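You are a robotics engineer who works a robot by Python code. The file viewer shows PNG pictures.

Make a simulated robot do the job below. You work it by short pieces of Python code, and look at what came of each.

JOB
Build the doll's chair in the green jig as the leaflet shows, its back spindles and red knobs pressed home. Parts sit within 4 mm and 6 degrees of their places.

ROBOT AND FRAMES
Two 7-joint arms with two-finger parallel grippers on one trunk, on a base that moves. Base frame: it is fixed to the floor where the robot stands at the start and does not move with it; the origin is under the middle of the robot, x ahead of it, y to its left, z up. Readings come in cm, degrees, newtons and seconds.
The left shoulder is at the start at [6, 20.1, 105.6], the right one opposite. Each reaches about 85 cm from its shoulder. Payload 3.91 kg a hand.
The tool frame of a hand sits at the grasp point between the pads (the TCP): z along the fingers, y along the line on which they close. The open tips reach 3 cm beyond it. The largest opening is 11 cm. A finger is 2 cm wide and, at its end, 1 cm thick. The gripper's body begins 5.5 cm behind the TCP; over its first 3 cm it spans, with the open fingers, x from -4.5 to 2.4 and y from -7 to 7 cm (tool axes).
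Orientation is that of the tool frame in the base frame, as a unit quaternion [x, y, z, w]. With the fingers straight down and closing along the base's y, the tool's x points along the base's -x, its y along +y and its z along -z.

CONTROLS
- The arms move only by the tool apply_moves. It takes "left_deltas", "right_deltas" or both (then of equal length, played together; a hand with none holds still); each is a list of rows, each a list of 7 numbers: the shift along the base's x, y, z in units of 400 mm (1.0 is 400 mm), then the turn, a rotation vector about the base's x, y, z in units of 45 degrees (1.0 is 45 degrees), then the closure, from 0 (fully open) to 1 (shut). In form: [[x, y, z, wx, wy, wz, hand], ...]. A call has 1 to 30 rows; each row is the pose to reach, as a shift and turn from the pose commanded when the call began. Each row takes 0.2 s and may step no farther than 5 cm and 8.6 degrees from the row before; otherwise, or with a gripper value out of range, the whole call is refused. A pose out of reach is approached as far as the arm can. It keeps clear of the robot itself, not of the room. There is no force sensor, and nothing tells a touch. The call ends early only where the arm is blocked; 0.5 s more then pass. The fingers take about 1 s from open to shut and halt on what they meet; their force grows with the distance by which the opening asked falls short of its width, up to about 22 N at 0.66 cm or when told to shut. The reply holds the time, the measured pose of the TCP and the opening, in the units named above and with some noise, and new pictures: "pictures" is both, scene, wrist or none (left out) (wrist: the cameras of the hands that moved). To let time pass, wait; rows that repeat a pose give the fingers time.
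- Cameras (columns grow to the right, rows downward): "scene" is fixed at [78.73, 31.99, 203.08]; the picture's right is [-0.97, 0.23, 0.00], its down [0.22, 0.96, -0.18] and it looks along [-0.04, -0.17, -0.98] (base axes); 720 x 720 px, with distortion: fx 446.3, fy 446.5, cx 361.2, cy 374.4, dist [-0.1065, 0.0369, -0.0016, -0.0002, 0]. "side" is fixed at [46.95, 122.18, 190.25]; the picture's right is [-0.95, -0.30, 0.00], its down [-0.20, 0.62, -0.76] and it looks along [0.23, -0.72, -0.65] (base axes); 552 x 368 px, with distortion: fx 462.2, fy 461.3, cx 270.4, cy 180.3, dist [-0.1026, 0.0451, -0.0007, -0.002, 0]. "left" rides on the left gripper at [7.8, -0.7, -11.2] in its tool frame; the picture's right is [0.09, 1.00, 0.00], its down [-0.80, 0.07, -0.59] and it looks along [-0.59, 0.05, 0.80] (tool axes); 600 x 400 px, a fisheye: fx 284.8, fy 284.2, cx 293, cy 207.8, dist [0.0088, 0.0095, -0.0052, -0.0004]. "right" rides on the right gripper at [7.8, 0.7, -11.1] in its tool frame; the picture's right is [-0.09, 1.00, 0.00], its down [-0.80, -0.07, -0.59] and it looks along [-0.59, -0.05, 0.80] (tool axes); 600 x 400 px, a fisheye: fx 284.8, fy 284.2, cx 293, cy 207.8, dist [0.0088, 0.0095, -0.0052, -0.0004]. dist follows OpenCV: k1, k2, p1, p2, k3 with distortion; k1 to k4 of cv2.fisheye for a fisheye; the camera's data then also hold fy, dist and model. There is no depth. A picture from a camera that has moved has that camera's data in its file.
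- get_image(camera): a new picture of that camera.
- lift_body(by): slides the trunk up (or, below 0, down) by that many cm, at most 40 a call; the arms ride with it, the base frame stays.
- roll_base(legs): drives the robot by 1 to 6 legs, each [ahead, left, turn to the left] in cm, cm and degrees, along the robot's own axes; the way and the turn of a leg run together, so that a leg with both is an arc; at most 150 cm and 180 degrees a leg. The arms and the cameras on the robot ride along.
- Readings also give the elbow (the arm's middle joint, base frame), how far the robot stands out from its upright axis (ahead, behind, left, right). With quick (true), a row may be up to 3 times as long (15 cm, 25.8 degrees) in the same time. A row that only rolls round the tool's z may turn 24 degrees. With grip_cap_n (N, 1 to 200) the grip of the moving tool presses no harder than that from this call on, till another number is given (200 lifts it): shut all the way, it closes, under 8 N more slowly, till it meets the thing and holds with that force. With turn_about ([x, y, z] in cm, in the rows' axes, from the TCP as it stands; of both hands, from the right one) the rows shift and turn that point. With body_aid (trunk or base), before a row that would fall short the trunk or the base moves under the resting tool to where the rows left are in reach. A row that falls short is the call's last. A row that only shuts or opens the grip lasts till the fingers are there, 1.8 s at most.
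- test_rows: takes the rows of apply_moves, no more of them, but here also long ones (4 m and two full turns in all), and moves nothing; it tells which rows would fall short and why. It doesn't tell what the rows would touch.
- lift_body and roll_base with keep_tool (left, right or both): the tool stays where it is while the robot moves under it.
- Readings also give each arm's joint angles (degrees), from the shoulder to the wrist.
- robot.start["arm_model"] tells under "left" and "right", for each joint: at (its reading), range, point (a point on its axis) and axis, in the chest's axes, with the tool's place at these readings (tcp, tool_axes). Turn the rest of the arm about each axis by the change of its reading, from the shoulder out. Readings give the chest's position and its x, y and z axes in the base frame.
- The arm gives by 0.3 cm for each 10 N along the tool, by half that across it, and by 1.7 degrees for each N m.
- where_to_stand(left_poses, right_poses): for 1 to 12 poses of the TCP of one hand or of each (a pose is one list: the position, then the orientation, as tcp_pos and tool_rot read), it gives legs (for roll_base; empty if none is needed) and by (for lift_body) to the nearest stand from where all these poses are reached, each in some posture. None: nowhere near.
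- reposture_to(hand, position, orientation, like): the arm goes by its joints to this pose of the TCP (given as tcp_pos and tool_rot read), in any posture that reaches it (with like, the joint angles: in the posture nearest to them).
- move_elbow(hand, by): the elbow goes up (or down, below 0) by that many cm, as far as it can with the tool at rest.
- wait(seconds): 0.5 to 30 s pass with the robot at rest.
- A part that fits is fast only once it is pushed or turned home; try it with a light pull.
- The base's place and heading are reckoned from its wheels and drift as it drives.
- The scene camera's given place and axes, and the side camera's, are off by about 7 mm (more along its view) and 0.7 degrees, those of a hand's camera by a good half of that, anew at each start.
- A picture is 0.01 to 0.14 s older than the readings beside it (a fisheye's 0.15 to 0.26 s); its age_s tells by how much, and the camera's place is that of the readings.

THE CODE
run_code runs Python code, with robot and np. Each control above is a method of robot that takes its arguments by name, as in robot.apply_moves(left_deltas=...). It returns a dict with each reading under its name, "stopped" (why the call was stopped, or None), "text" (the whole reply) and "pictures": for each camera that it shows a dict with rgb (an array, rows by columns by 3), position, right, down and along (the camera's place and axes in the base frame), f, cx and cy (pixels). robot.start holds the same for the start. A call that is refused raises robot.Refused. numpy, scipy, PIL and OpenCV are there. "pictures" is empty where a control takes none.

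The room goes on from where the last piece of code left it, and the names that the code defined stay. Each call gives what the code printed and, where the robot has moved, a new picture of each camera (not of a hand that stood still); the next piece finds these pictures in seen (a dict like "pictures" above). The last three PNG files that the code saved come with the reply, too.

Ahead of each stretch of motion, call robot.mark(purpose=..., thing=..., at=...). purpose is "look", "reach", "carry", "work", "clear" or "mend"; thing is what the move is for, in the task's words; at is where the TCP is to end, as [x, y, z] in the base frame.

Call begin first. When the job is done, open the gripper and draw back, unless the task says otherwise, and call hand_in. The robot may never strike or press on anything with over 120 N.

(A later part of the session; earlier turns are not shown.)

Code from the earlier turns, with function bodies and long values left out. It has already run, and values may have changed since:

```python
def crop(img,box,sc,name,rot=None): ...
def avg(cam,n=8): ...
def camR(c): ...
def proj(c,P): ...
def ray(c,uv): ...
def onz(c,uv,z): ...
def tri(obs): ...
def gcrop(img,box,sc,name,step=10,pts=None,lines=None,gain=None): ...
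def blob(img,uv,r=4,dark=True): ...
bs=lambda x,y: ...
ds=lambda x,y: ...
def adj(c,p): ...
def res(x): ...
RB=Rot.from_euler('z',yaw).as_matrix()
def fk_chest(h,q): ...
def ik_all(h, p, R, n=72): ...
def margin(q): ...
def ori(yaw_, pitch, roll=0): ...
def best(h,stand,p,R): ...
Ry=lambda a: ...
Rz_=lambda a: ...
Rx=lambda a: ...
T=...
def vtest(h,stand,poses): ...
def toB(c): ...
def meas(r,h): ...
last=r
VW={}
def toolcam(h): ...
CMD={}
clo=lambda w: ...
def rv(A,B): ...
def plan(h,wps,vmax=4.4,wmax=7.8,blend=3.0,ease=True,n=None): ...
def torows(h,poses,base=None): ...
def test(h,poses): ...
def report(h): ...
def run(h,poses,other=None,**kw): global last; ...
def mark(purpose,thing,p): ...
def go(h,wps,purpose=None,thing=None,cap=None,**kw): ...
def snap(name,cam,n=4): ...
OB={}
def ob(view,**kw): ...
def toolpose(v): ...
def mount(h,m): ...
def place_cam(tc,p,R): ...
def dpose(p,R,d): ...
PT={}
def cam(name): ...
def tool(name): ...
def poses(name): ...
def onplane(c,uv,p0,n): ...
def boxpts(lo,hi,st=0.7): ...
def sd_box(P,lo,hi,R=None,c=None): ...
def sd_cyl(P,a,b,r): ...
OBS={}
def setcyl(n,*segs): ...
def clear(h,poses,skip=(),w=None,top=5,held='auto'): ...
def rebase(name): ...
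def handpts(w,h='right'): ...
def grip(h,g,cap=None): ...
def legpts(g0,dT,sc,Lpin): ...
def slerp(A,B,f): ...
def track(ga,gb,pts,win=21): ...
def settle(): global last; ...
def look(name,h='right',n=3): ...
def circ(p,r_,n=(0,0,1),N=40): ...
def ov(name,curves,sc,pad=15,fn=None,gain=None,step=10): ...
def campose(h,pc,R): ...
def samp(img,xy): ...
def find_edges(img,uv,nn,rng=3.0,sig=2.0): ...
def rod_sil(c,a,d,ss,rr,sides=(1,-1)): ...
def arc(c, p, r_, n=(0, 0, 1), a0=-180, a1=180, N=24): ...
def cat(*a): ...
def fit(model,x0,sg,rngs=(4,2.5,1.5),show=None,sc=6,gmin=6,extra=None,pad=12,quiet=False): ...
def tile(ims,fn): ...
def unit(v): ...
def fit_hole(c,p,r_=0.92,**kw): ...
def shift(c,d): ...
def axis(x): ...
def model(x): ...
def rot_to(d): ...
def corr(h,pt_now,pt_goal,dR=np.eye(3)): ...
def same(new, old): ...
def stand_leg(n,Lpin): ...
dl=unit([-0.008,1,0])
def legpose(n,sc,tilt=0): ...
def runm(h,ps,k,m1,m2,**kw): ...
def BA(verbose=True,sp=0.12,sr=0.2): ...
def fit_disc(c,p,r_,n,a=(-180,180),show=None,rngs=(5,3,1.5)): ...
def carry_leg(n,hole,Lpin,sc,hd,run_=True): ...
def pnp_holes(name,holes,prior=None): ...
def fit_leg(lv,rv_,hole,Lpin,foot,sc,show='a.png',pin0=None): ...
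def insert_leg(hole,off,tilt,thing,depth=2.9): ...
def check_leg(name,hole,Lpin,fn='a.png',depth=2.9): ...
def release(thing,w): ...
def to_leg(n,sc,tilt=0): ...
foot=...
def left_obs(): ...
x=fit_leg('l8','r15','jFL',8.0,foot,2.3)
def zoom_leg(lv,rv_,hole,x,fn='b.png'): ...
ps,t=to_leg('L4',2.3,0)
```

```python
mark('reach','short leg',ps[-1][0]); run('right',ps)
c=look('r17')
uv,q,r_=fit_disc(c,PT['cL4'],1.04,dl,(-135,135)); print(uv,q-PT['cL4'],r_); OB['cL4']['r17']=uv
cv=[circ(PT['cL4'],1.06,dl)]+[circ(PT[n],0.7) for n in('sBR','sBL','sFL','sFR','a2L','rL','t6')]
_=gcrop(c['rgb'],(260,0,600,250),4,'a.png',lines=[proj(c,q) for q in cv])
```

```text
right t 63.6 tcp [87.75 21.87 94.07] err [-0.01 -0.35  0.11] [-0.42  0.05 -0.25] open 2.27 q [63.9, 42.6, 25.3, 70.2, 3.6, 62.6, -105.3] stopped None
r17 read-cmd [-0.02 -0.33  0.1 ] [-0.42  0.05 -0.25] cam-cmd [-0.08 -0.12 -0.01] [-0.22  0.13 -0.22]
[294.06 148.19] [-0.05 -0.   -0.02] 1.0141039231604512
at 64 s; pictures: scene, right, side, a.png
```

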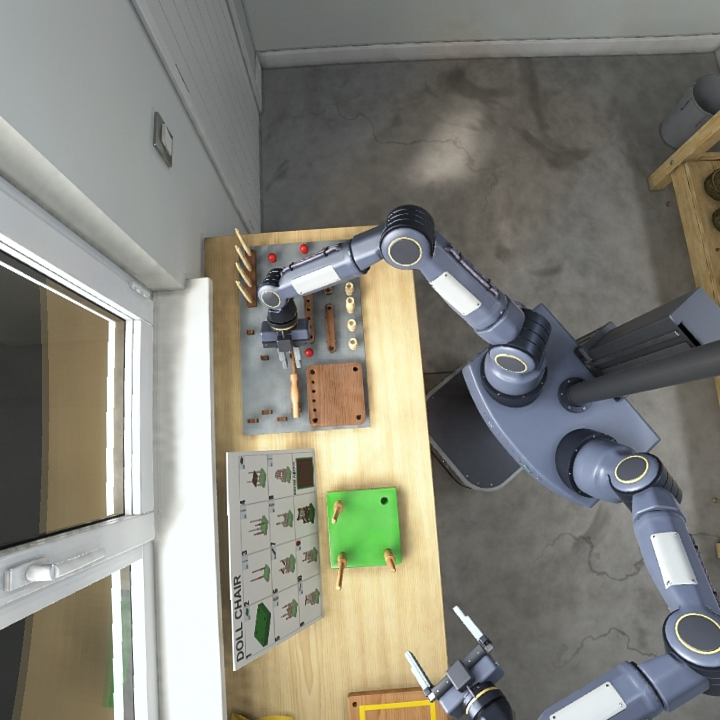

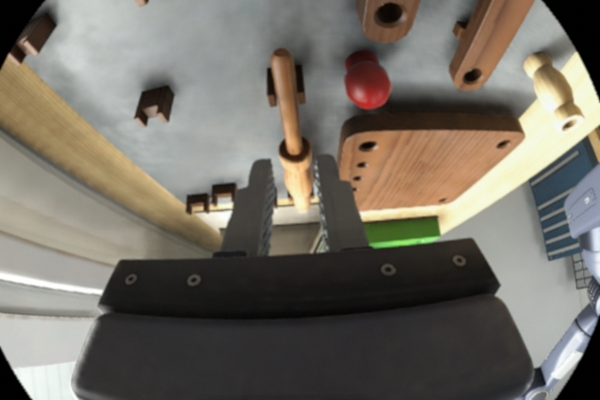

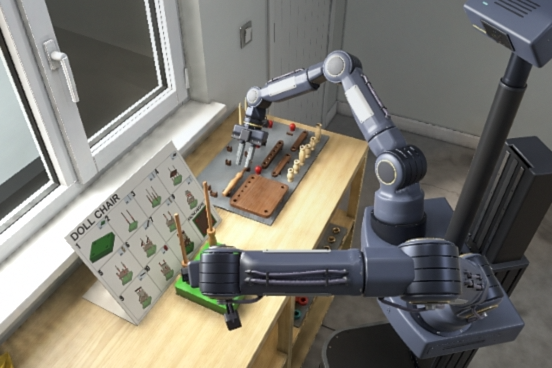

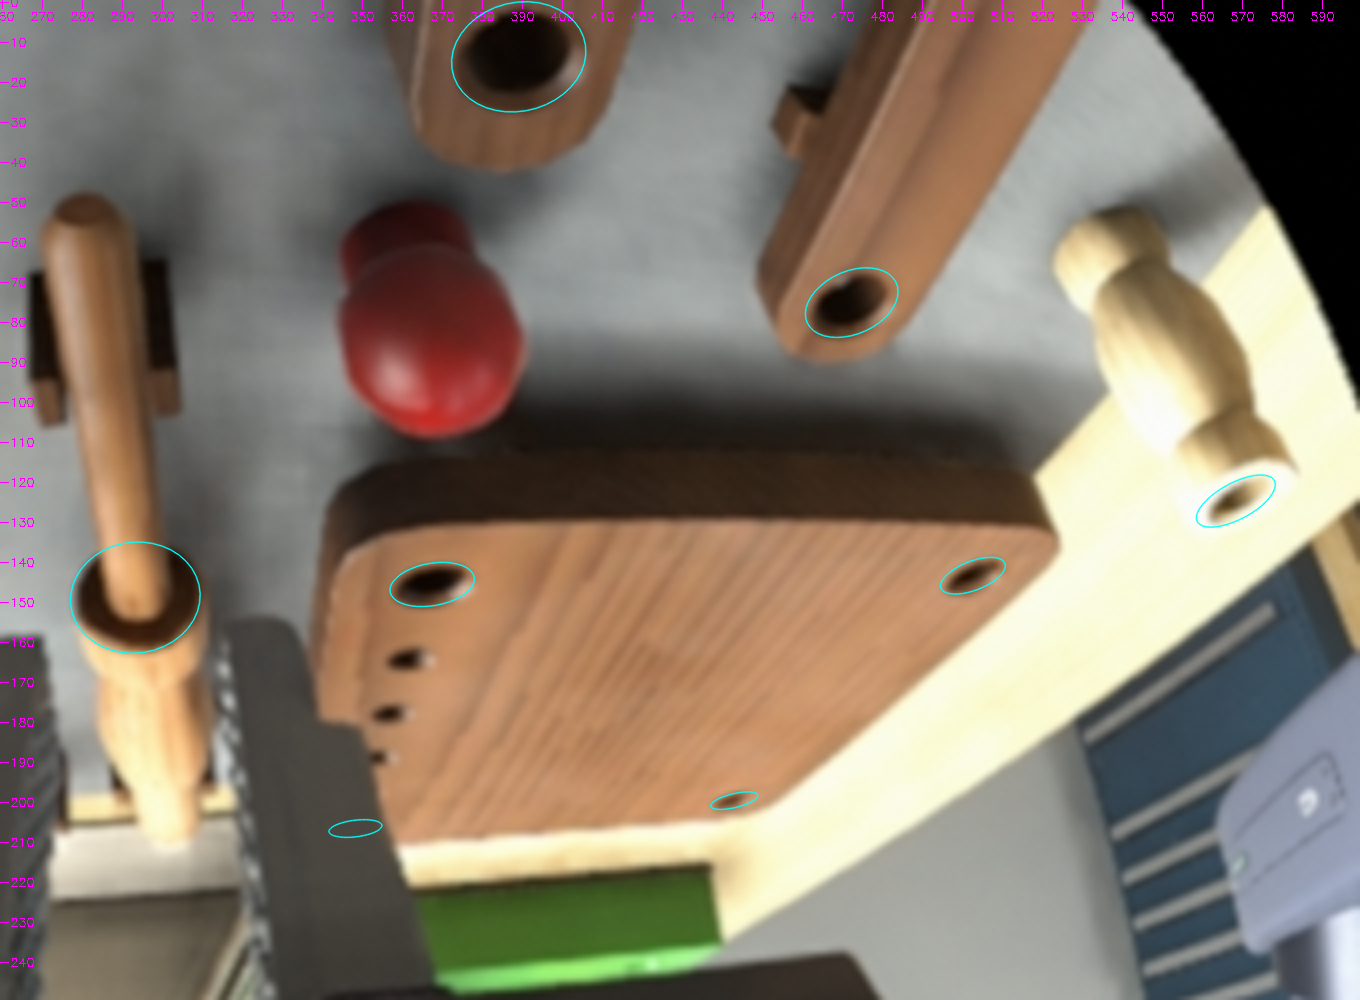

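```python
ob('r17',sBR=(367.8,145.3),sFL=(443,199.6),sFR=(502.6,143.4),rL=(390.2,13.3),a2L=(472.3,74.9),t6=(568,124.6))
rebase('r17'); PT['cL4']=PT['cL4']+[-0.04,0,0]; pg,Rg=legpose('L4',2.3,0); print(pg-CMD['right'][0])
ps=plan('right',[(pg+[0,0,1.8],Rg),(pg,Rg)],vmax=2.0,blend=0.8); clear('right',ps)
mark('reach','short leg',pg); run('right',ps); grip('right',1.0); snap('r18','right',3)
if 0.8<last['right_opening']<1.1: ps,foot,t=carry_leg('L4','jFR',8.0,2.3,25)
```

```text
[ 0.01  0.22 -3.55]
clear: [(('finger', 'L4'), np.float64(0.55), 2), (('finger', 'k4'), np.float64(0.67), 2), (('finger', 'mat'), np.float64(0.73), 2), (('finger', 'bench'), np.float64(1.13), 2), (('finger', 'seat'), np.float64(1.15), 2)] rows 3
right t 65.4 tcp [87.88 22.21 90.4 ] err [ 0.16 -0.   -0.06] [ 0.11 -0.21  0.16] open 2.27 q [64.3, 46.7, 25.1, 69.9, 3.2, 59.7, -107.5] stopped None
right t 66.1 tcp [87.92 22.21 90.41] err [ 0.2  -0.   -0.05] [ 0.25 -0.04  0.21] open 0.91 q [64.2, 46.8, 25.1, 69.7, 3.3, 59.9, -107.3] stopped None
clear: [(('held', 'jig'), np.float64(1.46), 19), (('finger', 'seat'), np.float64(1.79), 0), (('held', 'seat'), np.float64(2.33), 0), (('finger', 'k4'), np.float64(2.4), 0), (('held', 'k4'), np.float64(2.64), 0), (('finger', 'mat'), np.float64(3.73), 0)] rows 20
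every row is in reach
at 66 s; pictures: scene, right, side
```

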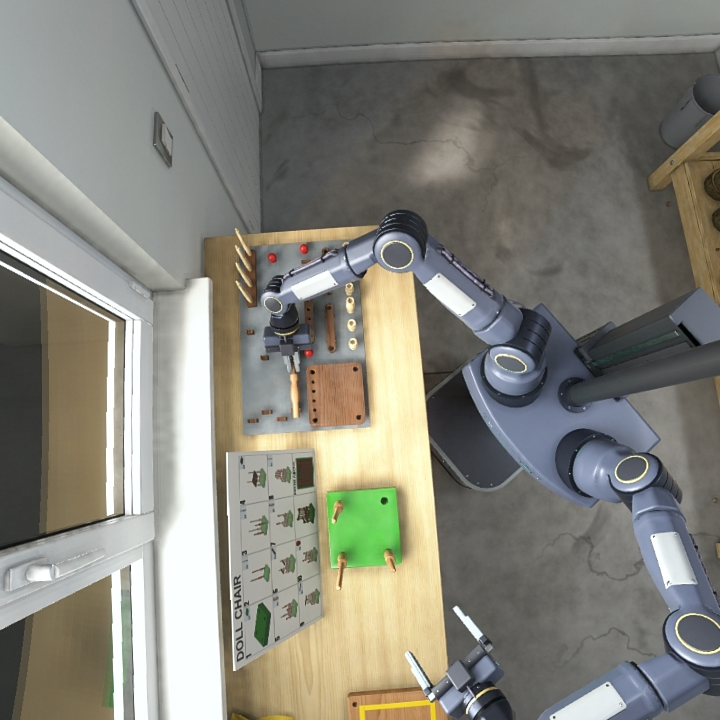

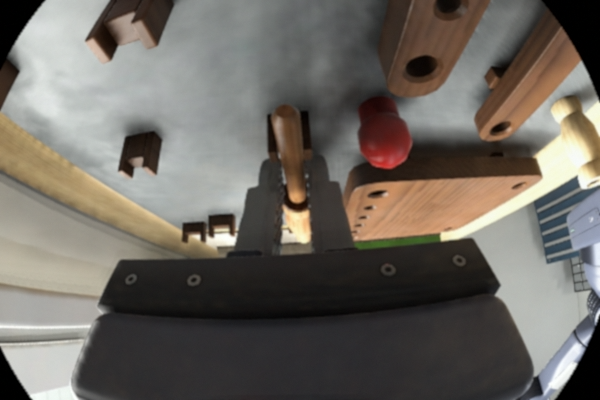

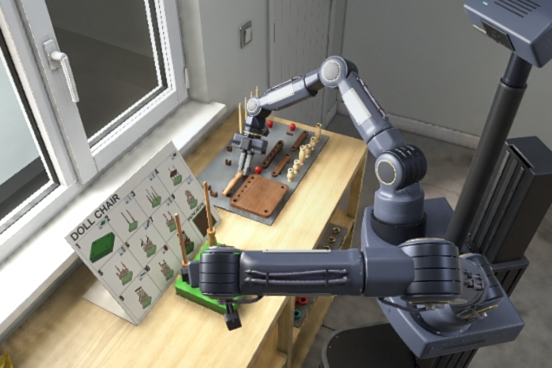

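```python
mark('carry','short leg',ps[-1][0]); run('right',ps)
look('r19'); snap('l10','left',3)
x=fit_leg('l10','r19','jFR',8.0,foot,2.3)
zoom_leg('l10','r19','jFR',x)
```

```text
right t 71.5 tcp [ 65.76  57.68 105.87] err [ 0.29 -0.05 -0.25] [-0.02  0.06  0.05] open 0.9 q [95.6, -61.8, 103.3, 125.0, -38.6, -9.7, -96.3] stopped None
r19 read-cmd [ 0.32 -0.01 -0.22] [-0.02  0.06  0.05] cam-cmd [ 0.14  0.04 -0.33] [-0.04  0.2   0.18]
fit [67.25 58.48 91.1  -0.88 -0.52  0.73  0.46  0.98 -0.01 -0.05 -0.    0.02 -0.  ] sd [0.03 0.05 0.06 0.12 0.14 0.02 0.01 0.04 0.02 0.04 0.03 0.04 0.02] [(69, 0.26), (49, 0.1)]
foot-hole [0.41 0.1  1.19] tilt [-0.88 -0.52] predicted [0.2  0.01 1.22]
at 72 s; pictures: scene, right, side, a.png, b.png
```

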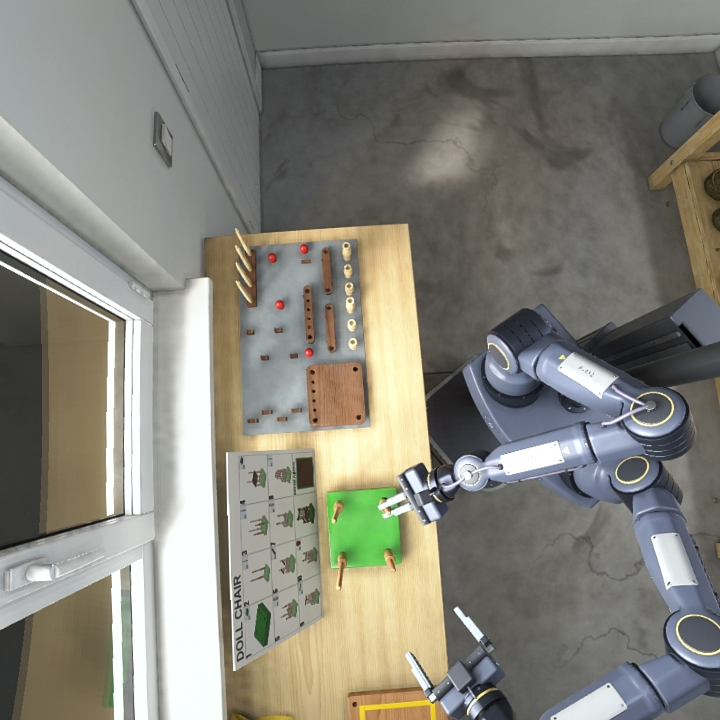

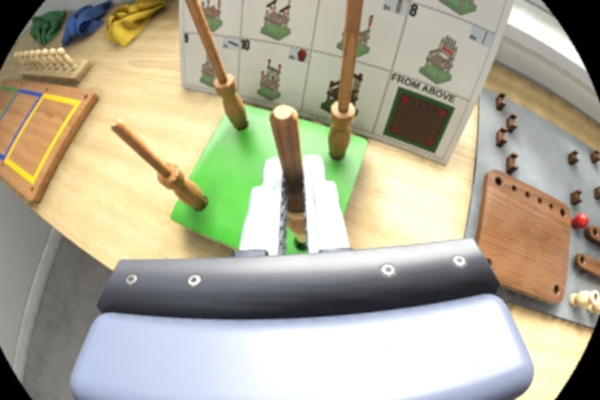

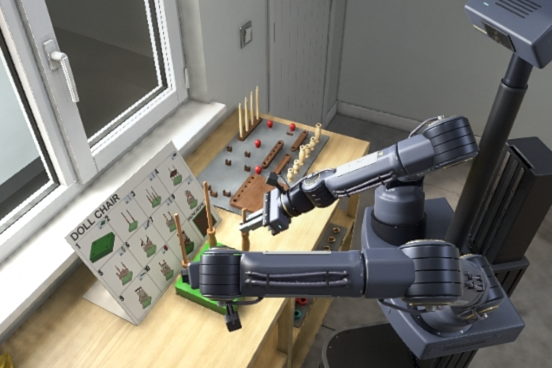

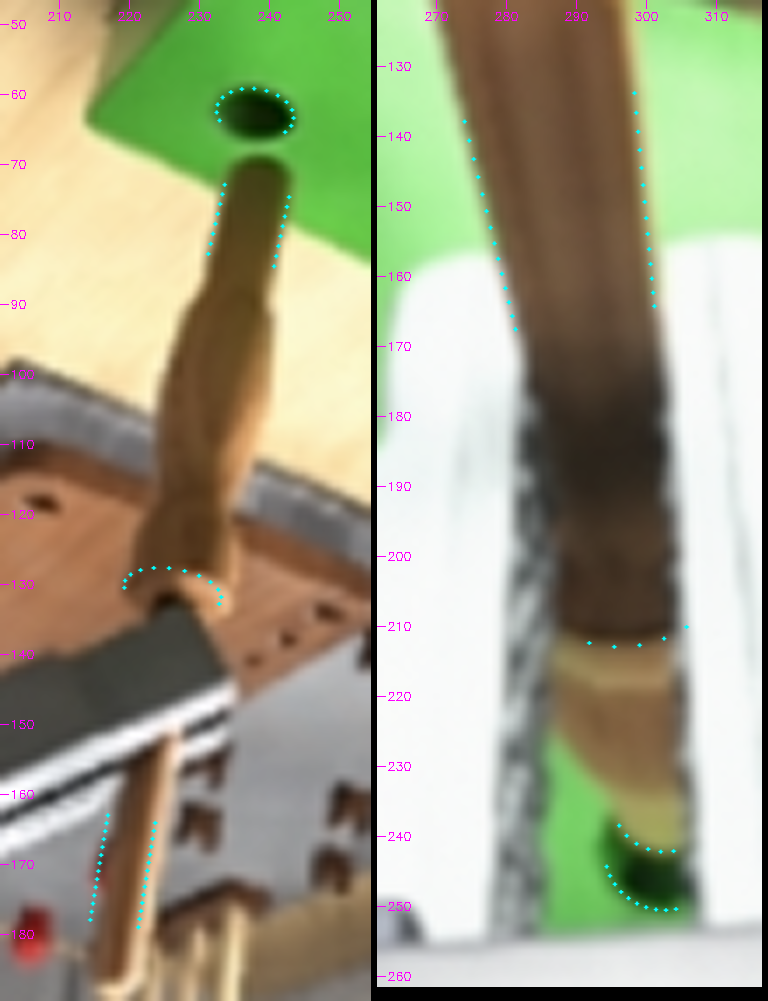

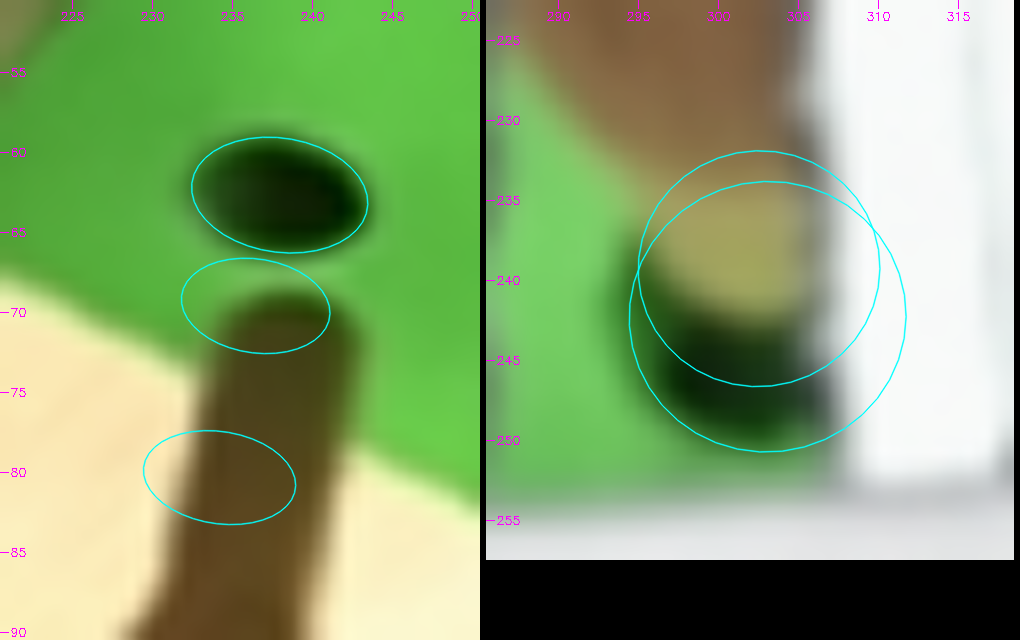

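```python
insert_leg('jFR',[0.40,0.09,1.25],[-0.5,-0.2],'short leg')
look('r20'); _=check_leg('l11','jFR',8.0); print(np.array(last['right_elbow'])@RB)
```

```text
right t 73.6 tcp [ 65.49  57.69 101.8 ] err [ 0.29 -0.01 -0.19] [-0.2   0.08  0.21] open 0.9 q [98.1, -71.1, 105.4, 126.3, -33.5, -16.7, -94.1] stopped None
r20 read-cmd [ 0.31 -0.03 -0.19] [-0.1   0.11  0.26] cam-cmd [ 0.21  0.06 -0.29] [-0.14  0.14  0.14]
[ 25.04  48.13 131.86]
at 74 s; pictures: scene, right, side, a.png
```

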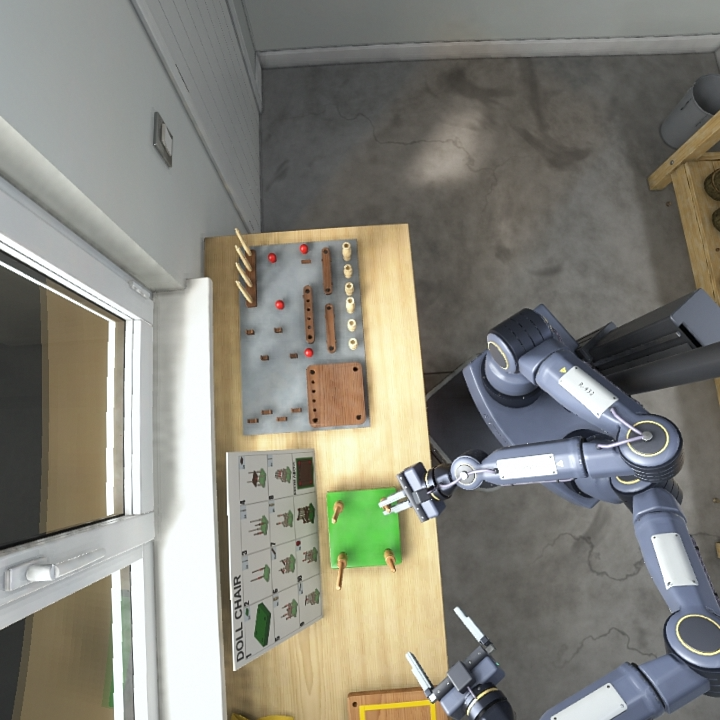

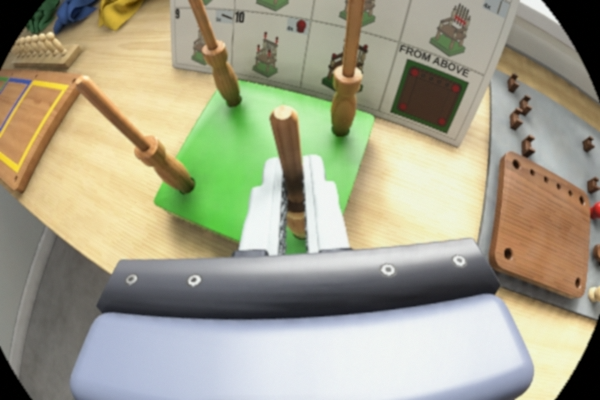

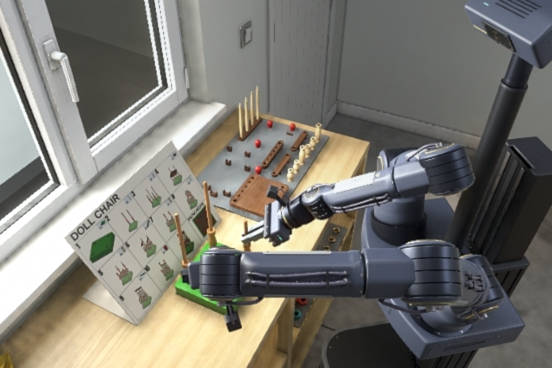

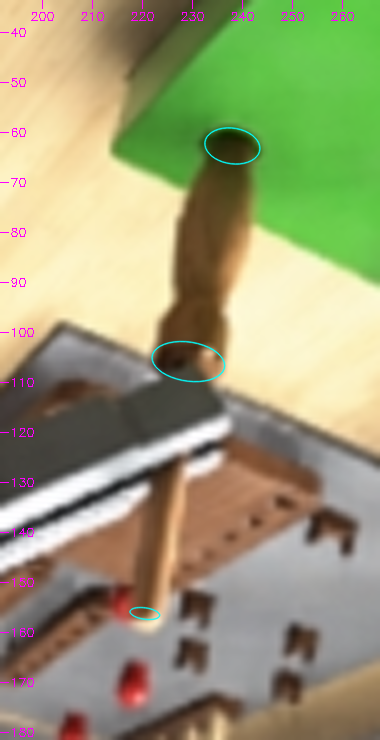

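```python
release('short leg',2.3); stand_leg('jFR',8.0)
snap('r21','right',3); snap('l12','left',3); same('l12','l3')
gcrop(VW['r18']['rgb'],(335,120,600,260),5,'a.png',gain=0.55)
gcrop(VW['r14']['rgb'],(400,150,600,275),6,'b.png',gain=0.55)
tile([gcrop(VW['r21']['rgb'],(470,130,600,330),5,None,gain=0.7),gcrop(VW['l3']['rgb'],(170,90,270,170),7,None,gain=0.7)],'c.png')
```

```text
right t 74.9 tcp [ 65.5   57.67 101.78] err [ 0.31 -0.03 -0.21] [-0.24  0.23  0.2 ] open 2.28 q [98.1, -71.1, 105.4, 126.3, -33.6, -16.7, -94.1] stopped None
at 75 s; pictures: scene, right, side, a.png, b.png, c.png
```

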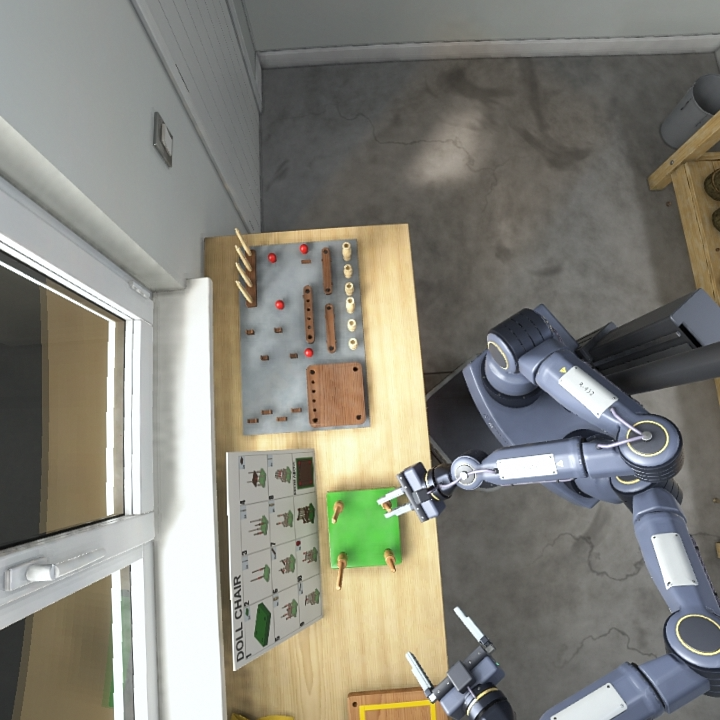

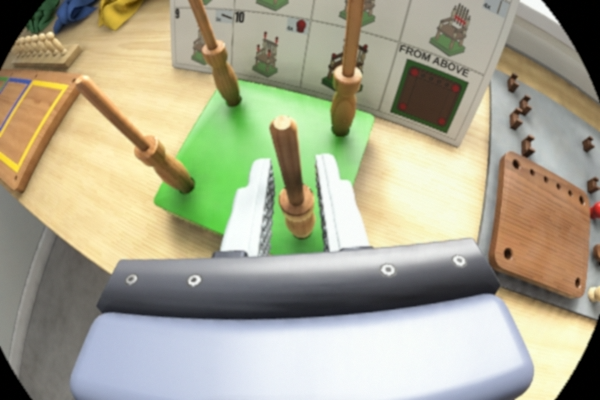

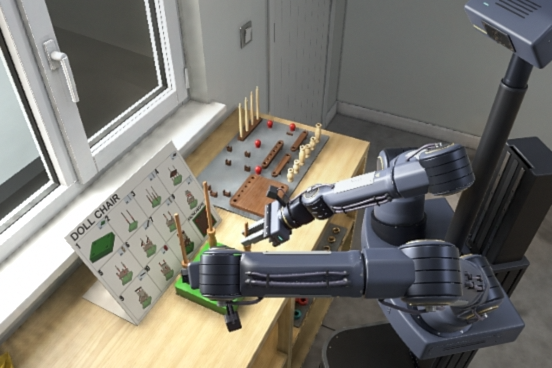

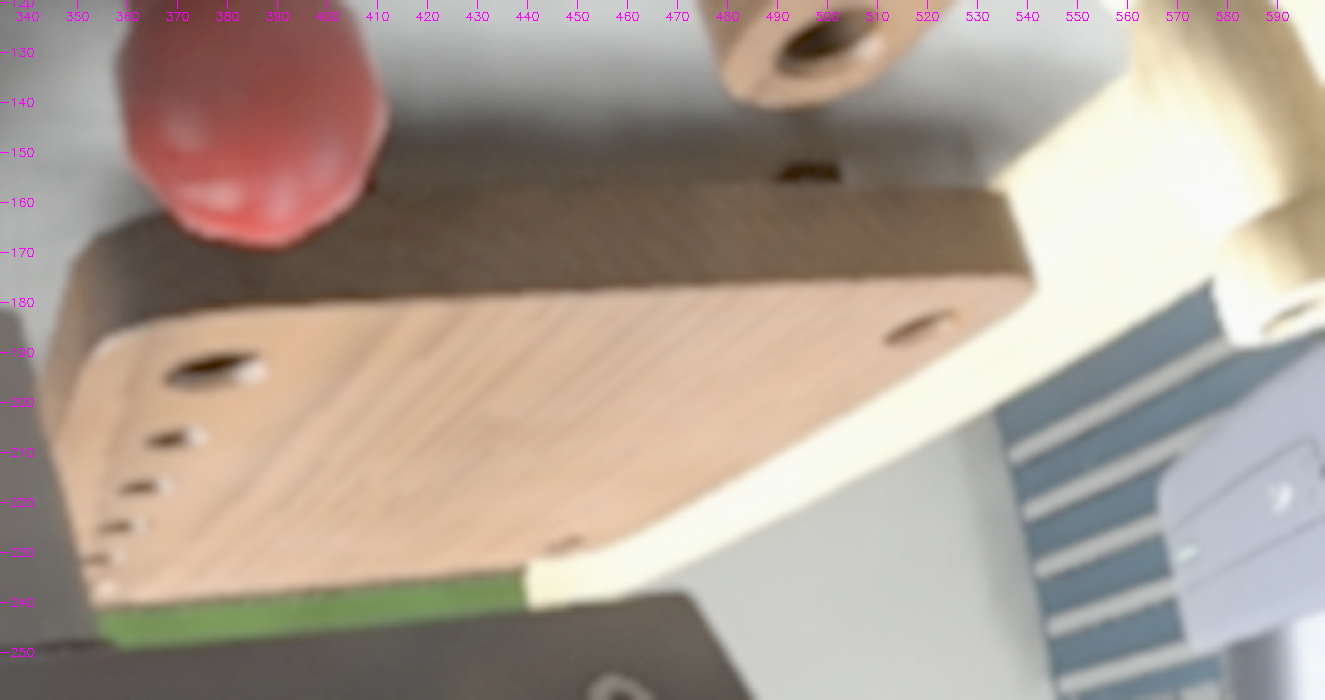

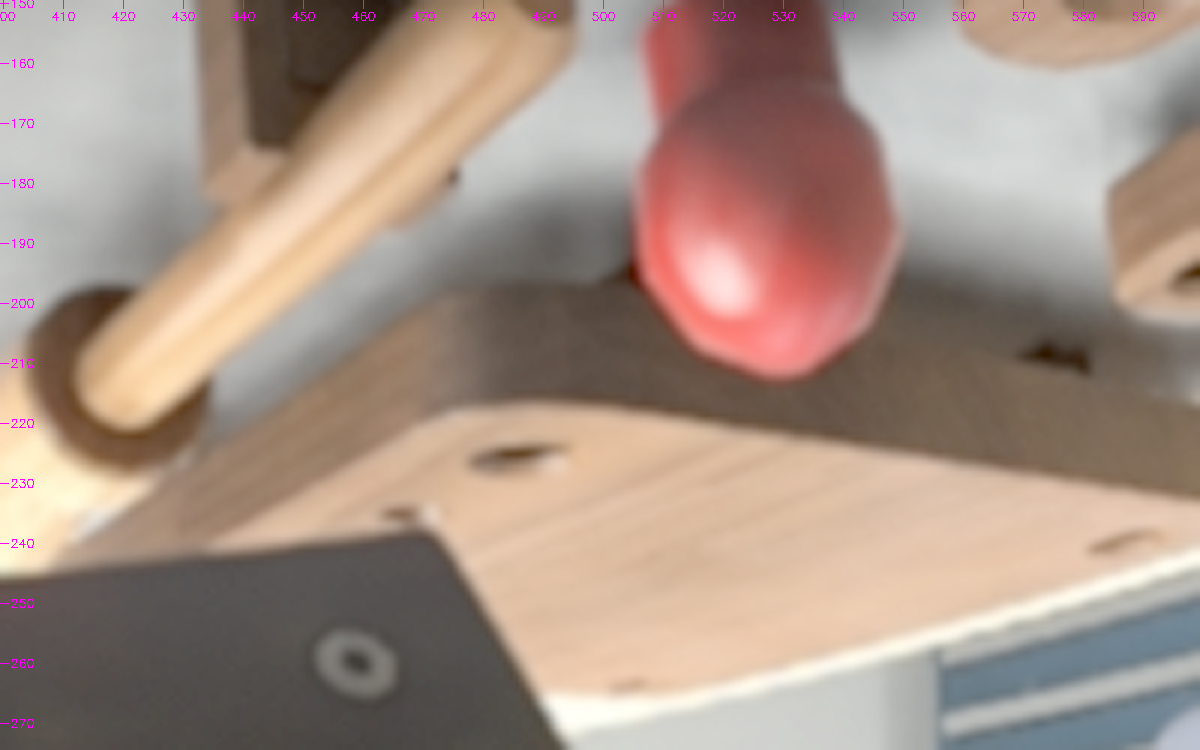

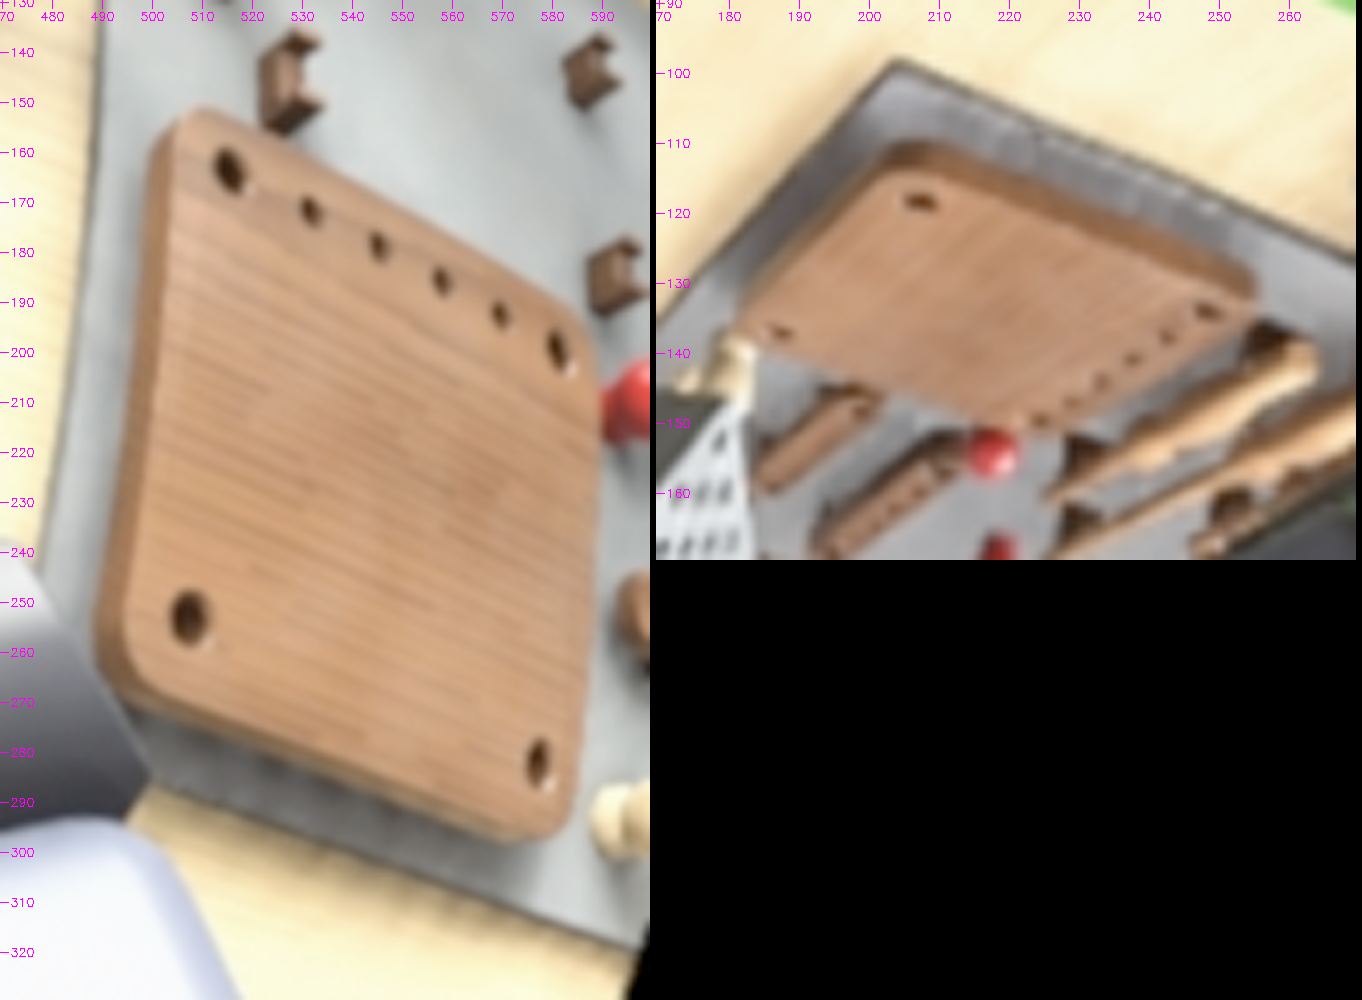

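```python
ob('r21',sBL=(515.6,163.8),sBR=(581.3,199.3),sFL=(507.7,252.8),sFR=(577.3,282.3))
ob('r18',sBR=(378,193.6),sFR=(518.5,185),sFL=(448.2,228.2)); VW['r18']['loose']=True
ob('r14',sBR=(486.8,225.6),sFR=(588,239.7),sFL=(505.3,263.7))
for v,ns in(('r21',('jBR','jBL','jFL')),): pass
BA(True)
def line(a,b,n=12):
    a=np.array(a,float); b=np.array(b,float); return np.linspace(a,b,n),np.tile(unit(b-a),(n,1))
SC=np.mean([PT[n] for n in('sBR','sFR','sBL','sFL')],0); ev=unit(PT['sBL']-PT['sBR']+PT['sFL']-PT['sFR']); SY=np.degrees(np.arctan2(-ev[0],ev[1])); RS=Rz_(SY); print(SC,SY,[(PT[n]-SC)@RS for n in('sBR','sFR','sBL','sFL')])
S=lambda a,b,z:SC+RS@np.array([a,b,z])
cs={v:cam(v) for v in('S0','r9','r13','r17','r18','r14','r21','r1','l3')}
def model(x):
    hu,hv,t=x[:3]; o=[]
    o.append((cs['S0'],cat(line(S(-hu,-5,0),S(-hu,5,0)),line(S(-5,hv,0),S(5,hv,0)),line(S(-5,-hv,0),S(5,-hv,0)))))
    for v in('r9','r17','r18'):
        o.append((cs[v],cat(line(S(-5,-hv,0),S(3,-hv,0)),line(S(-5,-hv,-t),S(3,-hv,-t)),line(S(-hu,-5,0),S(-hu,5,0)),line(S(-5,hv,0),S(3,hv,0)))))
    o.append((cs['r21'],cat(line(S(-5,hv,-t),S(5,hv,-t)),line(S(-5,hv,0),S(5,hv,0)),line(S(hu,-5,0),S(hu,5,0)),line(S(-hu,-5,-t),S(-hu,5,-t)))))
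    return o
x=fit(model,[6.95,7.65,1.35],[.5,.5,.5],show='a.png',sc=2,rngs=(3,2,1.5))
def model(x):
    u0,sl,z=x; M=lambda v:np.array([u0+sl*(v-20),v,z])
    return [(cs['S0'],line(M(-9),M(22),20)),(cs['r17'],line(M(21),M(24),6)),(cs['r18'],line(M(22),M(25),6)),(cs['r9'],line(M(22),M(25),6)),(cs['r13'],line(M(23),M(27),6))][:4]
xm=fit(model,[69.25,-0.009,86.5],[.5,.005,.5],show='b.png',sc=4,rngs=(5,3,1.5))
```

```text
D0 36 rms 0.35  {'lfBL': [1.5, 0.7]}
S0 40 rms 0.25  {}
l1 8 rms 0.22 [ 0.01 -0.    0.   -0.04  0.   -0.08] {}
l3 7 rms 0.28 [ 0.    0.14 -0.01  0.08  0.01  0.03] {}
r1 25 rms 0.18 [ 0.02  0.    0.08 -0.02 -0.1  -0.14] {}
r13 7 rms 0.20 [ 0.01 -0.01  0.06 -0.03 -0.1  -0.02] {}
r14 3 rms 0.32 [-0.05  0.14  0.01  0.08 -0.01  0.03] {}
r17 7 rms 0.12 [ 0.05 -0.05  0.01 -0.09 -0.02  0.04] {}
r18 3 rms 0.04 [-0.03 -0.03  0.    0.    0.14  0.32] {}
r2 8 rms 0.15 [ 0.02 -0.12 -0.25  0.08  0.25 -0.14] {}
r21 4 rms 0.15 [-0.08 -0.04 -0.03  0.03  0.05 -0.06] {}
r5 2 rms 0.81 [ 0.   -0.22  0.02 -0.07 -0.03 -0.03] {'lfBL': [-0.3, -1.6]}
r9 10 rms 0.16 [ 0.04  0.03 -0.1   0.04 -0.01  0.1 ] {}
{'right': array([-0.13, -0.14,  0.36, -0.12, -0.27, -0.14]), 'left': array([-0.88,  0.4 ,  1.31, -0.07, -0.08, -0.11]), 'scene': array([-0.15,  1.69, -1.86,  0.39,  0.33,  0.27]), 'side': array([-0.65, -0.74,  0.11,  0.34,  0.3 , -0.37]), 'scr': array([ 2.39,  2.44,  4.44, -6.4 ])}
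[77.36 31.43 89.17] 0.6277686973683619 [array([ 5.5 , -6.19,  0.  ]), array([-5.5 , -6.16, -0.  ]), array([ 5.48,  6.16, -0.01]), array([-5.48,  6.19,  0.  ])]
fit [7.18 7.94 1.38] sd [0.01 0.01 0.02] [(36, 0.2), (48, 0.53), (43, 0.32), (40, 0.21), (48, 0.34)]
fit [69.05 -0.01 86.71] sd [0.05 0.   0.03] [(20, 0.22), (5, 0.27), (6, 0.14), (5, 0.59)]
at 75 s; pictures: a.png, b.png
```

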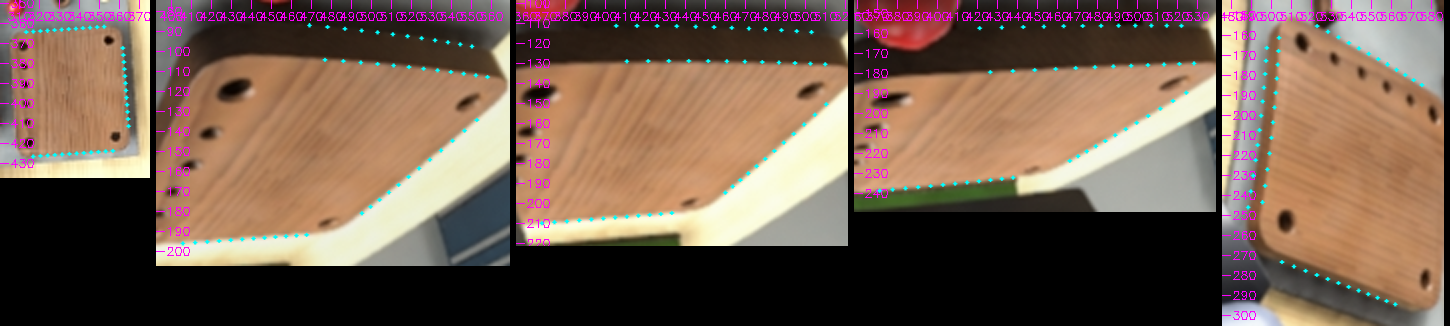

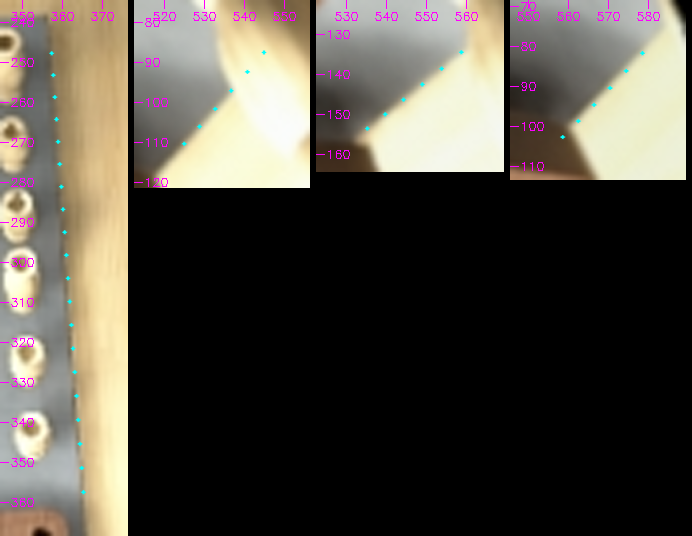

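```python
HU,HV,TH=7.18,7.94,1.4; ZM=86.65
OBS['seat']=lambda P:sd_box(P,(-HU,-HV,-TH),(HU,HV,0),RS,SC)
OBS['mat']=lambda P:sd_box(P,(69.0,-12,86),(102,40,ZM))
def scoop(ins,pitch,gap,w=11.0,roll=90):
    """lower fingertip's outer corner 'gap' above the mat, 'ins' cm past the seat's front edge"""
    R=RS@ori(0,pitch,roll); sg=1 if roll>0 else -1
    tip=S(-HU+ins,0,0); pin_=R@np.array([0,sg*w/2,3]); pout=R@np.array([0,sg*(w/2+1),3])
    p=tip-pin_; p[2]=ZM+gap-pout[2]; return p,R
p0,R0g=CMD['right'][:2]; back=-unit(R0g[:,2]*[1,1,0])
for roll in(90,-90):
    pa,Ra=scoop(-1.0,5.5,0.8,roll=roll); pb,Rb=scoop(1.6,5.5,0,roll=roll); print(pa,pb)
    w1=[(p0+4.5*back+[0,0,1],R0g),((64,44,102),slerp(R0g,Ra,0.55),clo(7)),(pa+[-0.5,0,3],Ra,0),(pa,Ra,0)]
    ps=plan('right',w1,blend=2.5); clear('right',ps); print(test('right',ps))
    print(test('right',ps+[(pb,Rb,0)]))
    print(best('right',(19.9,37.6,35.85,110.5),pa,Ra),best('left',(19.9,37.6,35.85,110.5),pa,Ra))
```

```text
[66.72 31.31 94.21] [69.32 31.34 93.41]
clear: [(('finger', 'legjFR'), np.float64(0.52), 0), (('finger', 'mat'), np.float64(0.8), 16), (('finger', 'seat'), np.float64(1.0), 16), (('finger', 'bench'), np.float64(1.02), 16), (('body', 'bench'), np.float64(2.86), 16)] rows 17
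right hand would fall short: row 11, 12, 13, 14, 15, 16, 17 (row 11: joint 4 at its end (1 is at the shoulder); short by 1.2 cm and 4.0 degrees; the last pose is in reach with the trunk moved by -25.0 cm; with body_aid the robot looks for a place from which the rows are in reach)
right hand would fall short: row 11, 12, 13, 14, 15, 16, 17, 18 (row 11: joint 4 at its end (1 is at the shoulder); short by 1.2 cm and 4.0 degrees; the last pose is in reach with the trunk moved by -5.0 cm; with body_aid the robot looks for a place from which the rows are in reach)
(np.float64(18.552640864229527), np.float64(4.858943262964402), array([ -50.39,  110.02,  -47.74,  147.14, -126.63,   71.24,  158.14])) (np.float64(44.88898210888297), np.float64(34.147027821048695), array([-71.95,  83.85,  -1.4 ,  92.74,  40.32, -69.75,  71.87]))
[66.72 31.31 94.21] [69.32 31.34 93.41]
clear: [(('finger', 'legjFR'), np.float64(0.52), 0), (('finger', 'mat'), np.float64(0.8), 14), (('finger', 'seat'), np.float64(1.0), 14), (('finger', 'bench'), np.float64(1.02), 14), (('body', 'bench'), np.float64(2.86), 14)] rows 15
right hand would fall short: row 9, 10, 11, 12, 13, 14, 15 (row 9: joint 2, 7 at its end (1 is at the shoulder); short by 1.1 cm and 4.0 degrees; the last pose is in reach with the trunk moved by -25.0 cm; with body_aid the robot looks for a place from which the rows are in reach)
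right hand would fall short: row 9, 10, 11, 12, 13, 14, 15, 16 (row 9: joint 2, 7 at its end (1 is at the shoulder); short by 1.1 cm and 4.0 degrees; the last pose is in reach with the trunk moved by -5.0 cm; with body_aid the robot looks for a place from which the rows are in reach)
(np.float64(18.552640864229527), np.float64(4.858943262964402), array([ -50.39,  110.02,  -47.74,  147.14, -126.63,   71.24,  -21.86])) (np.float64(44.88898210888297), np.float64(34.147027821048695), array([ -71.95,   83.85,   -1.4 ,   92.74,   40.32,  -69.75, -108.13]))
at 75 s; pictures: scene, side
```

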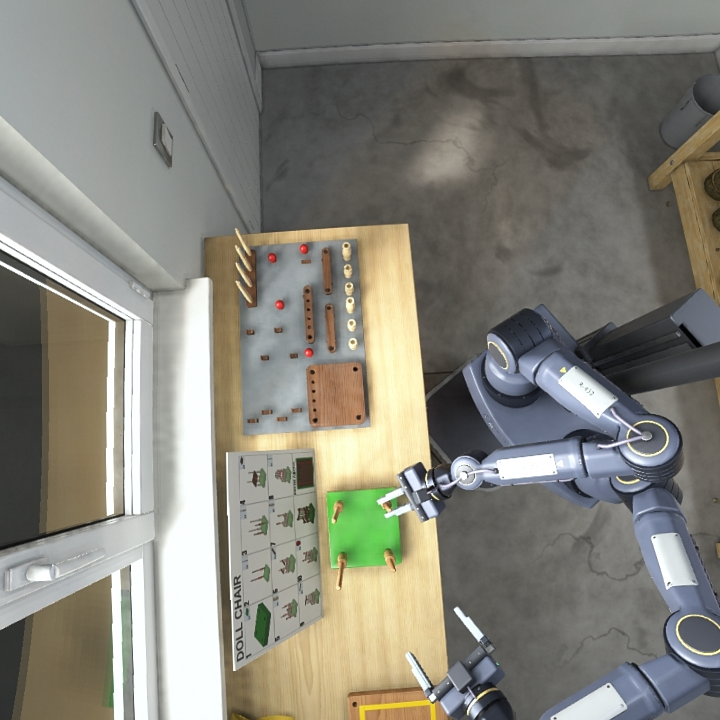

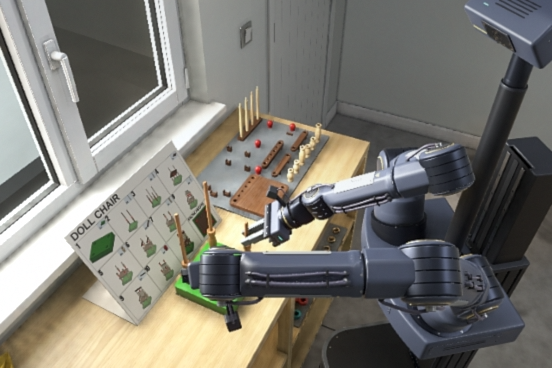

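```python
CH=np.array([19.9,37.6,110.5]); HD=35.85
def virt(poses,du,dv,dz=0,dh=0):
    Q=Rz_(-dh); return [(CH+Q@(np.array(p)-CH-[du,dv,dz]),Q@R,0) for p,R,*_ in poses]
pa,Ra=scoop(-1.0,5.5,0.8); pb,Rb=scoop(1.6,5.5,0)
pa2,Ra2=scoop(-1.0,5.5,0.8,roll=-90); pb2,Rb2=scoop(1.6,5.5,0,roll=-90)
for sh in [(0,-10,0,0),(0,-10,-5,0),(0,-13,0,0),(-3,-10,0,0),(-3,-10,-5,0),(-5,-8,0,0),(-6,-4,0,0),(-10,0,0,0),(0,-4,0,-15),(0,-2,0,-25)]:
    st=(CH[0]+sh[0],CH[1]+sh[1],HD+sh[3],CH[2]+sh[2])
    for nm,(a,A,b,B) in(('+',(pa,Ra,pb,Rb)),('-',(pa2,Ra2,pb2,Rb2))):
        ps=[(CMD['right'][0]+4.5*back,R0g,0)]+virt([(a+[0,8,12],slerp(R0g,A,.6)),(a+[0,0,3],A),(a,A),(b,B)],*sh)
        print(sh,nm,test('right',ps)[:230])
    print('    ',best('right',st,pa,Ra),[np.round(best('right',st[:3]+(114.5,),*T[k])[0]) for k in('slBL','armL','sp1','spP','railP','kBL')])
```

```text
(0, -10, 0, 0) + right hand would fall short: row 5 (row 5: joint 1, 2 at its end (1 is at the shoulder); short by 1.8 cm and 0.0 degrees; another posture of the arm reaches the last pose; with body_aid the robot looks for a place from which the r
(0, -10, 0, 0) - right hand would fall short: row 3, 4, 5 (row 3: joint 2, 7 at its end (1 is at the shoulder); short by 11.5 cm and 33.0 degrees; another posture of the arm reaches the last pose; with body_aid the robot looks for a place from whi
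     (np.float64(23.914928063857154), np.float64(14.942470883294419), array([ -70.14,  101.31,  -48.05,  137.06, -114.31,   48.27,  133.37])) [np.float64(56.0), np.float64(67.0), np.float64(54.0), np.float64(61.0), np.float64(64.0), np.float64(62.0)]
(0, -10, -5, 0) + every row is in reach
(0, -10, -5, 0) - every row is in reach
     (np.float64(21.291977104899907), np.float64(9.976940341455787), array([ -81.1 ,  104.85,  -60.89,  142.02, -128.67,   32.95,  144.59])) [np.float64(56.0), np.float64(67.0), np.float64(54.0), np.float64(61.0), np.float64(64.0), np.float64(62.0)]
(0, -13, 0, 0) + every row is in reach
(0, -13, 0, 0) - every row is in reach
     (np.float64(26.062248074143138), np.float64(19.065976060944962), array([ -70.75,   97.14,  -47.34,  132.93, -108.81,   47.72,  122.99])) [np.float64(58.0), np.float64(69.0), np.float64(53.0), np.float64(63.0), np.float64(66.0), np.float64(64.0)]
(-3, -10, 0, 0) + right hand would fall short: row 4, 5 (row 4: joint 1, 2 at its end (1 is at the shoulder); short by 0.8 cm and 0.0 degrees; another posture of the arm reaches the last pose; with body_aid the robot looks for a place from which th
(-3, -10, 0, 0) - right hand would fall short: row 3, 4, 5 (row 3: joint 2, 7 at its end (1 is at the shoulder); short by 10.9 cm and 32.0 degrees; another posture of the arm reaches the last pose; with body_aid the robot looks for a place from whi
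     (np.float64(25.300229171843213), np.float64(17.596028114015695), array([ -62.78,   99.43,  -52.05,  134.4 , -120.76,   51.26,  133.83])) [np.float64(58.0), np.float64(68.0), np.float64(57.0), np.float64(63.0), np.float64(66.0), np.float64(64.0)]
(-3, -10, -5, 0) + every row is in reach
(-3, -10, -5, 0) - right hand would fall short: row 3, 4, 5 (row 3: joint 2, 7 at its end (1 is at the shoulder); short by 8.5 cm and 25.0 degrees; another posture of the arm reaches the last pose; with body_aid the robot looks for a place from whic
     (np.float64(22.836945962275816), np.float64(12.893019500530755), array([ -73.19,  103.77,  -65.09,  139.11, -134.96,   36.74,  146.7 ])) [np.float64(58.0), np.float64(68.0), np.float64(57.0), np.float64(63.0), np.float64(66.0), np.float64(64.0)]
(-5, -8, 0, 0) + right hand would fall short: row 4, 5 (row 4: joint 1, 2 at its end (1 is at the shoulder); short by 3.0 cm and 0.0 degrees; another posture of the arm reaches the last pose; with body_aid the robot looks for a place from which th
(-5, -8, 0, 0) - right hand would fall short: row 3, 4, 5 (row 3: joint 2, 7 at its end (1 is at the shoulder); short by 10.6 cm and 31.0 degrees; another posture of the arm reaches the last pose; with body_aid the robot looks for a place from whi
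     (np.float64(25.179531577470996), np.float64(17.363890874285516), array([ -55.12,   98.13,  -54.23,  134.64, -127.46,   56.99,  137.25])) [np.float64(57.0), np.float64(67.0), np.float64(60.0), np.float64(63.0), np.float64(66.0), np.float64(63.0)]
(-6, -4, 0, 0) + right hand would fall short: row 3, 4, 5 (row 3: joint 1, 2 at its end (1 is at the shoulder); short by 4.1 cm and 14.0 degrees; another posture of the arm reaches the last pose; with body_aid the robot looks for a place from whic
(-6, -4, 0, 0) - right hand would fall short: row 3, 4, 5 (row 3: joint 2, 7 at its end (1 is at the shoulder); short by 10.1 cm and 29.0 degrees; another posture of the arm reaches the last pose; with body_aid the robot looks for a place from whi
     (np.float64(23.783301436904853), np.float64(14.691526978010614), array([ -47.24,  100.42,  -57.28,  137.31, -134.69,   64.25,  145.81])) [np.float64(55.0), np.float64(65.0), np.float64(62.0), np.float64(62.0), np.float64(65.0), np.float64(61.0)]
(-10, 0, 0, 0) + right hand would fall short: row 3, 4, 5 (row 3: joint 1, 2 at its end (1 is at the shoulder); short by 11.3 cm and 38.0 degrees; another posture of the arm reaches the last pose; with body_aid the robot looks for a place from whi
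(-10, 0, 0, 0) - right hand would fall short: row 3, 4, 5 (row 3: joint 2, 7 at its end (1 is at the shoulder); short by 9.4 cm and 27.0 degrees; another posture of the arm reaches the last pose; with body_aid the robot looks for a place from whic
     (np.float64(25.32705778144838), np.float64(17.64765268992184), array([ -33.95,   99.3 ,  -64.84,  134.35, -145.16,   71.37,  150.04])) [np.float64(55.0), np.float64(64.0), np.float64(68.0), np.float64(63.0), np.float64(66.0), np.float64(61.0)]
(0, -4, 0, -15) + right hand would fall short: row 5 (row 5: joint 1, 2 at its end (1 is at the shoulder); short by 0.8 cm and 0.0 degrees; another posture of the arm reaches the last pose; with body_aid the robot looks for a place from which the r
(0, -4, 0, -15) - right hand would fall short: row 3, 4, 5 (row 3: joint 2, 7 at its end (1 is at the shoulder); short by 10.7 cm and 31.0 degrees; another posture of the arm reaches the last pose; with body_aid the robot looks for a place from whi
     (np.float64(24.456893091738497), np.float64(15.97784477904733), array([ -72.03,  101.15,  -48.09,  136.02, -125.73,   56.76,  137.9 ])) [np.float64(57.0), np.float64(67.0), np.float64(59.0), np.float64(62.0), np.float64(65.0), np.float64(63.0)]
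(0, -2, 0, -25) + every row is in reach
(0, -2, 0, -25) - right hand would fall short: row 2, 3, 4, 5 (row 2: the arm would meet the robot's body; short by 2.5 cm and 23.0 degrees; another posture of the arm reaches the last pose; with body_aid the robot looks for a place from which the 
     (np.float64(26.295316345685173), np.float64(19.517111908129266), array([ -72.66,   97.24,  -46.91,  132.48, -130.83,   61.72,  133.21])) [np.float64(58.0), np.float64(68.0), np.float64(61.0), np.float64(65.0), np.float64(68.0), np.float64(65.0)]
at 75 s; pictures: scene, side
```

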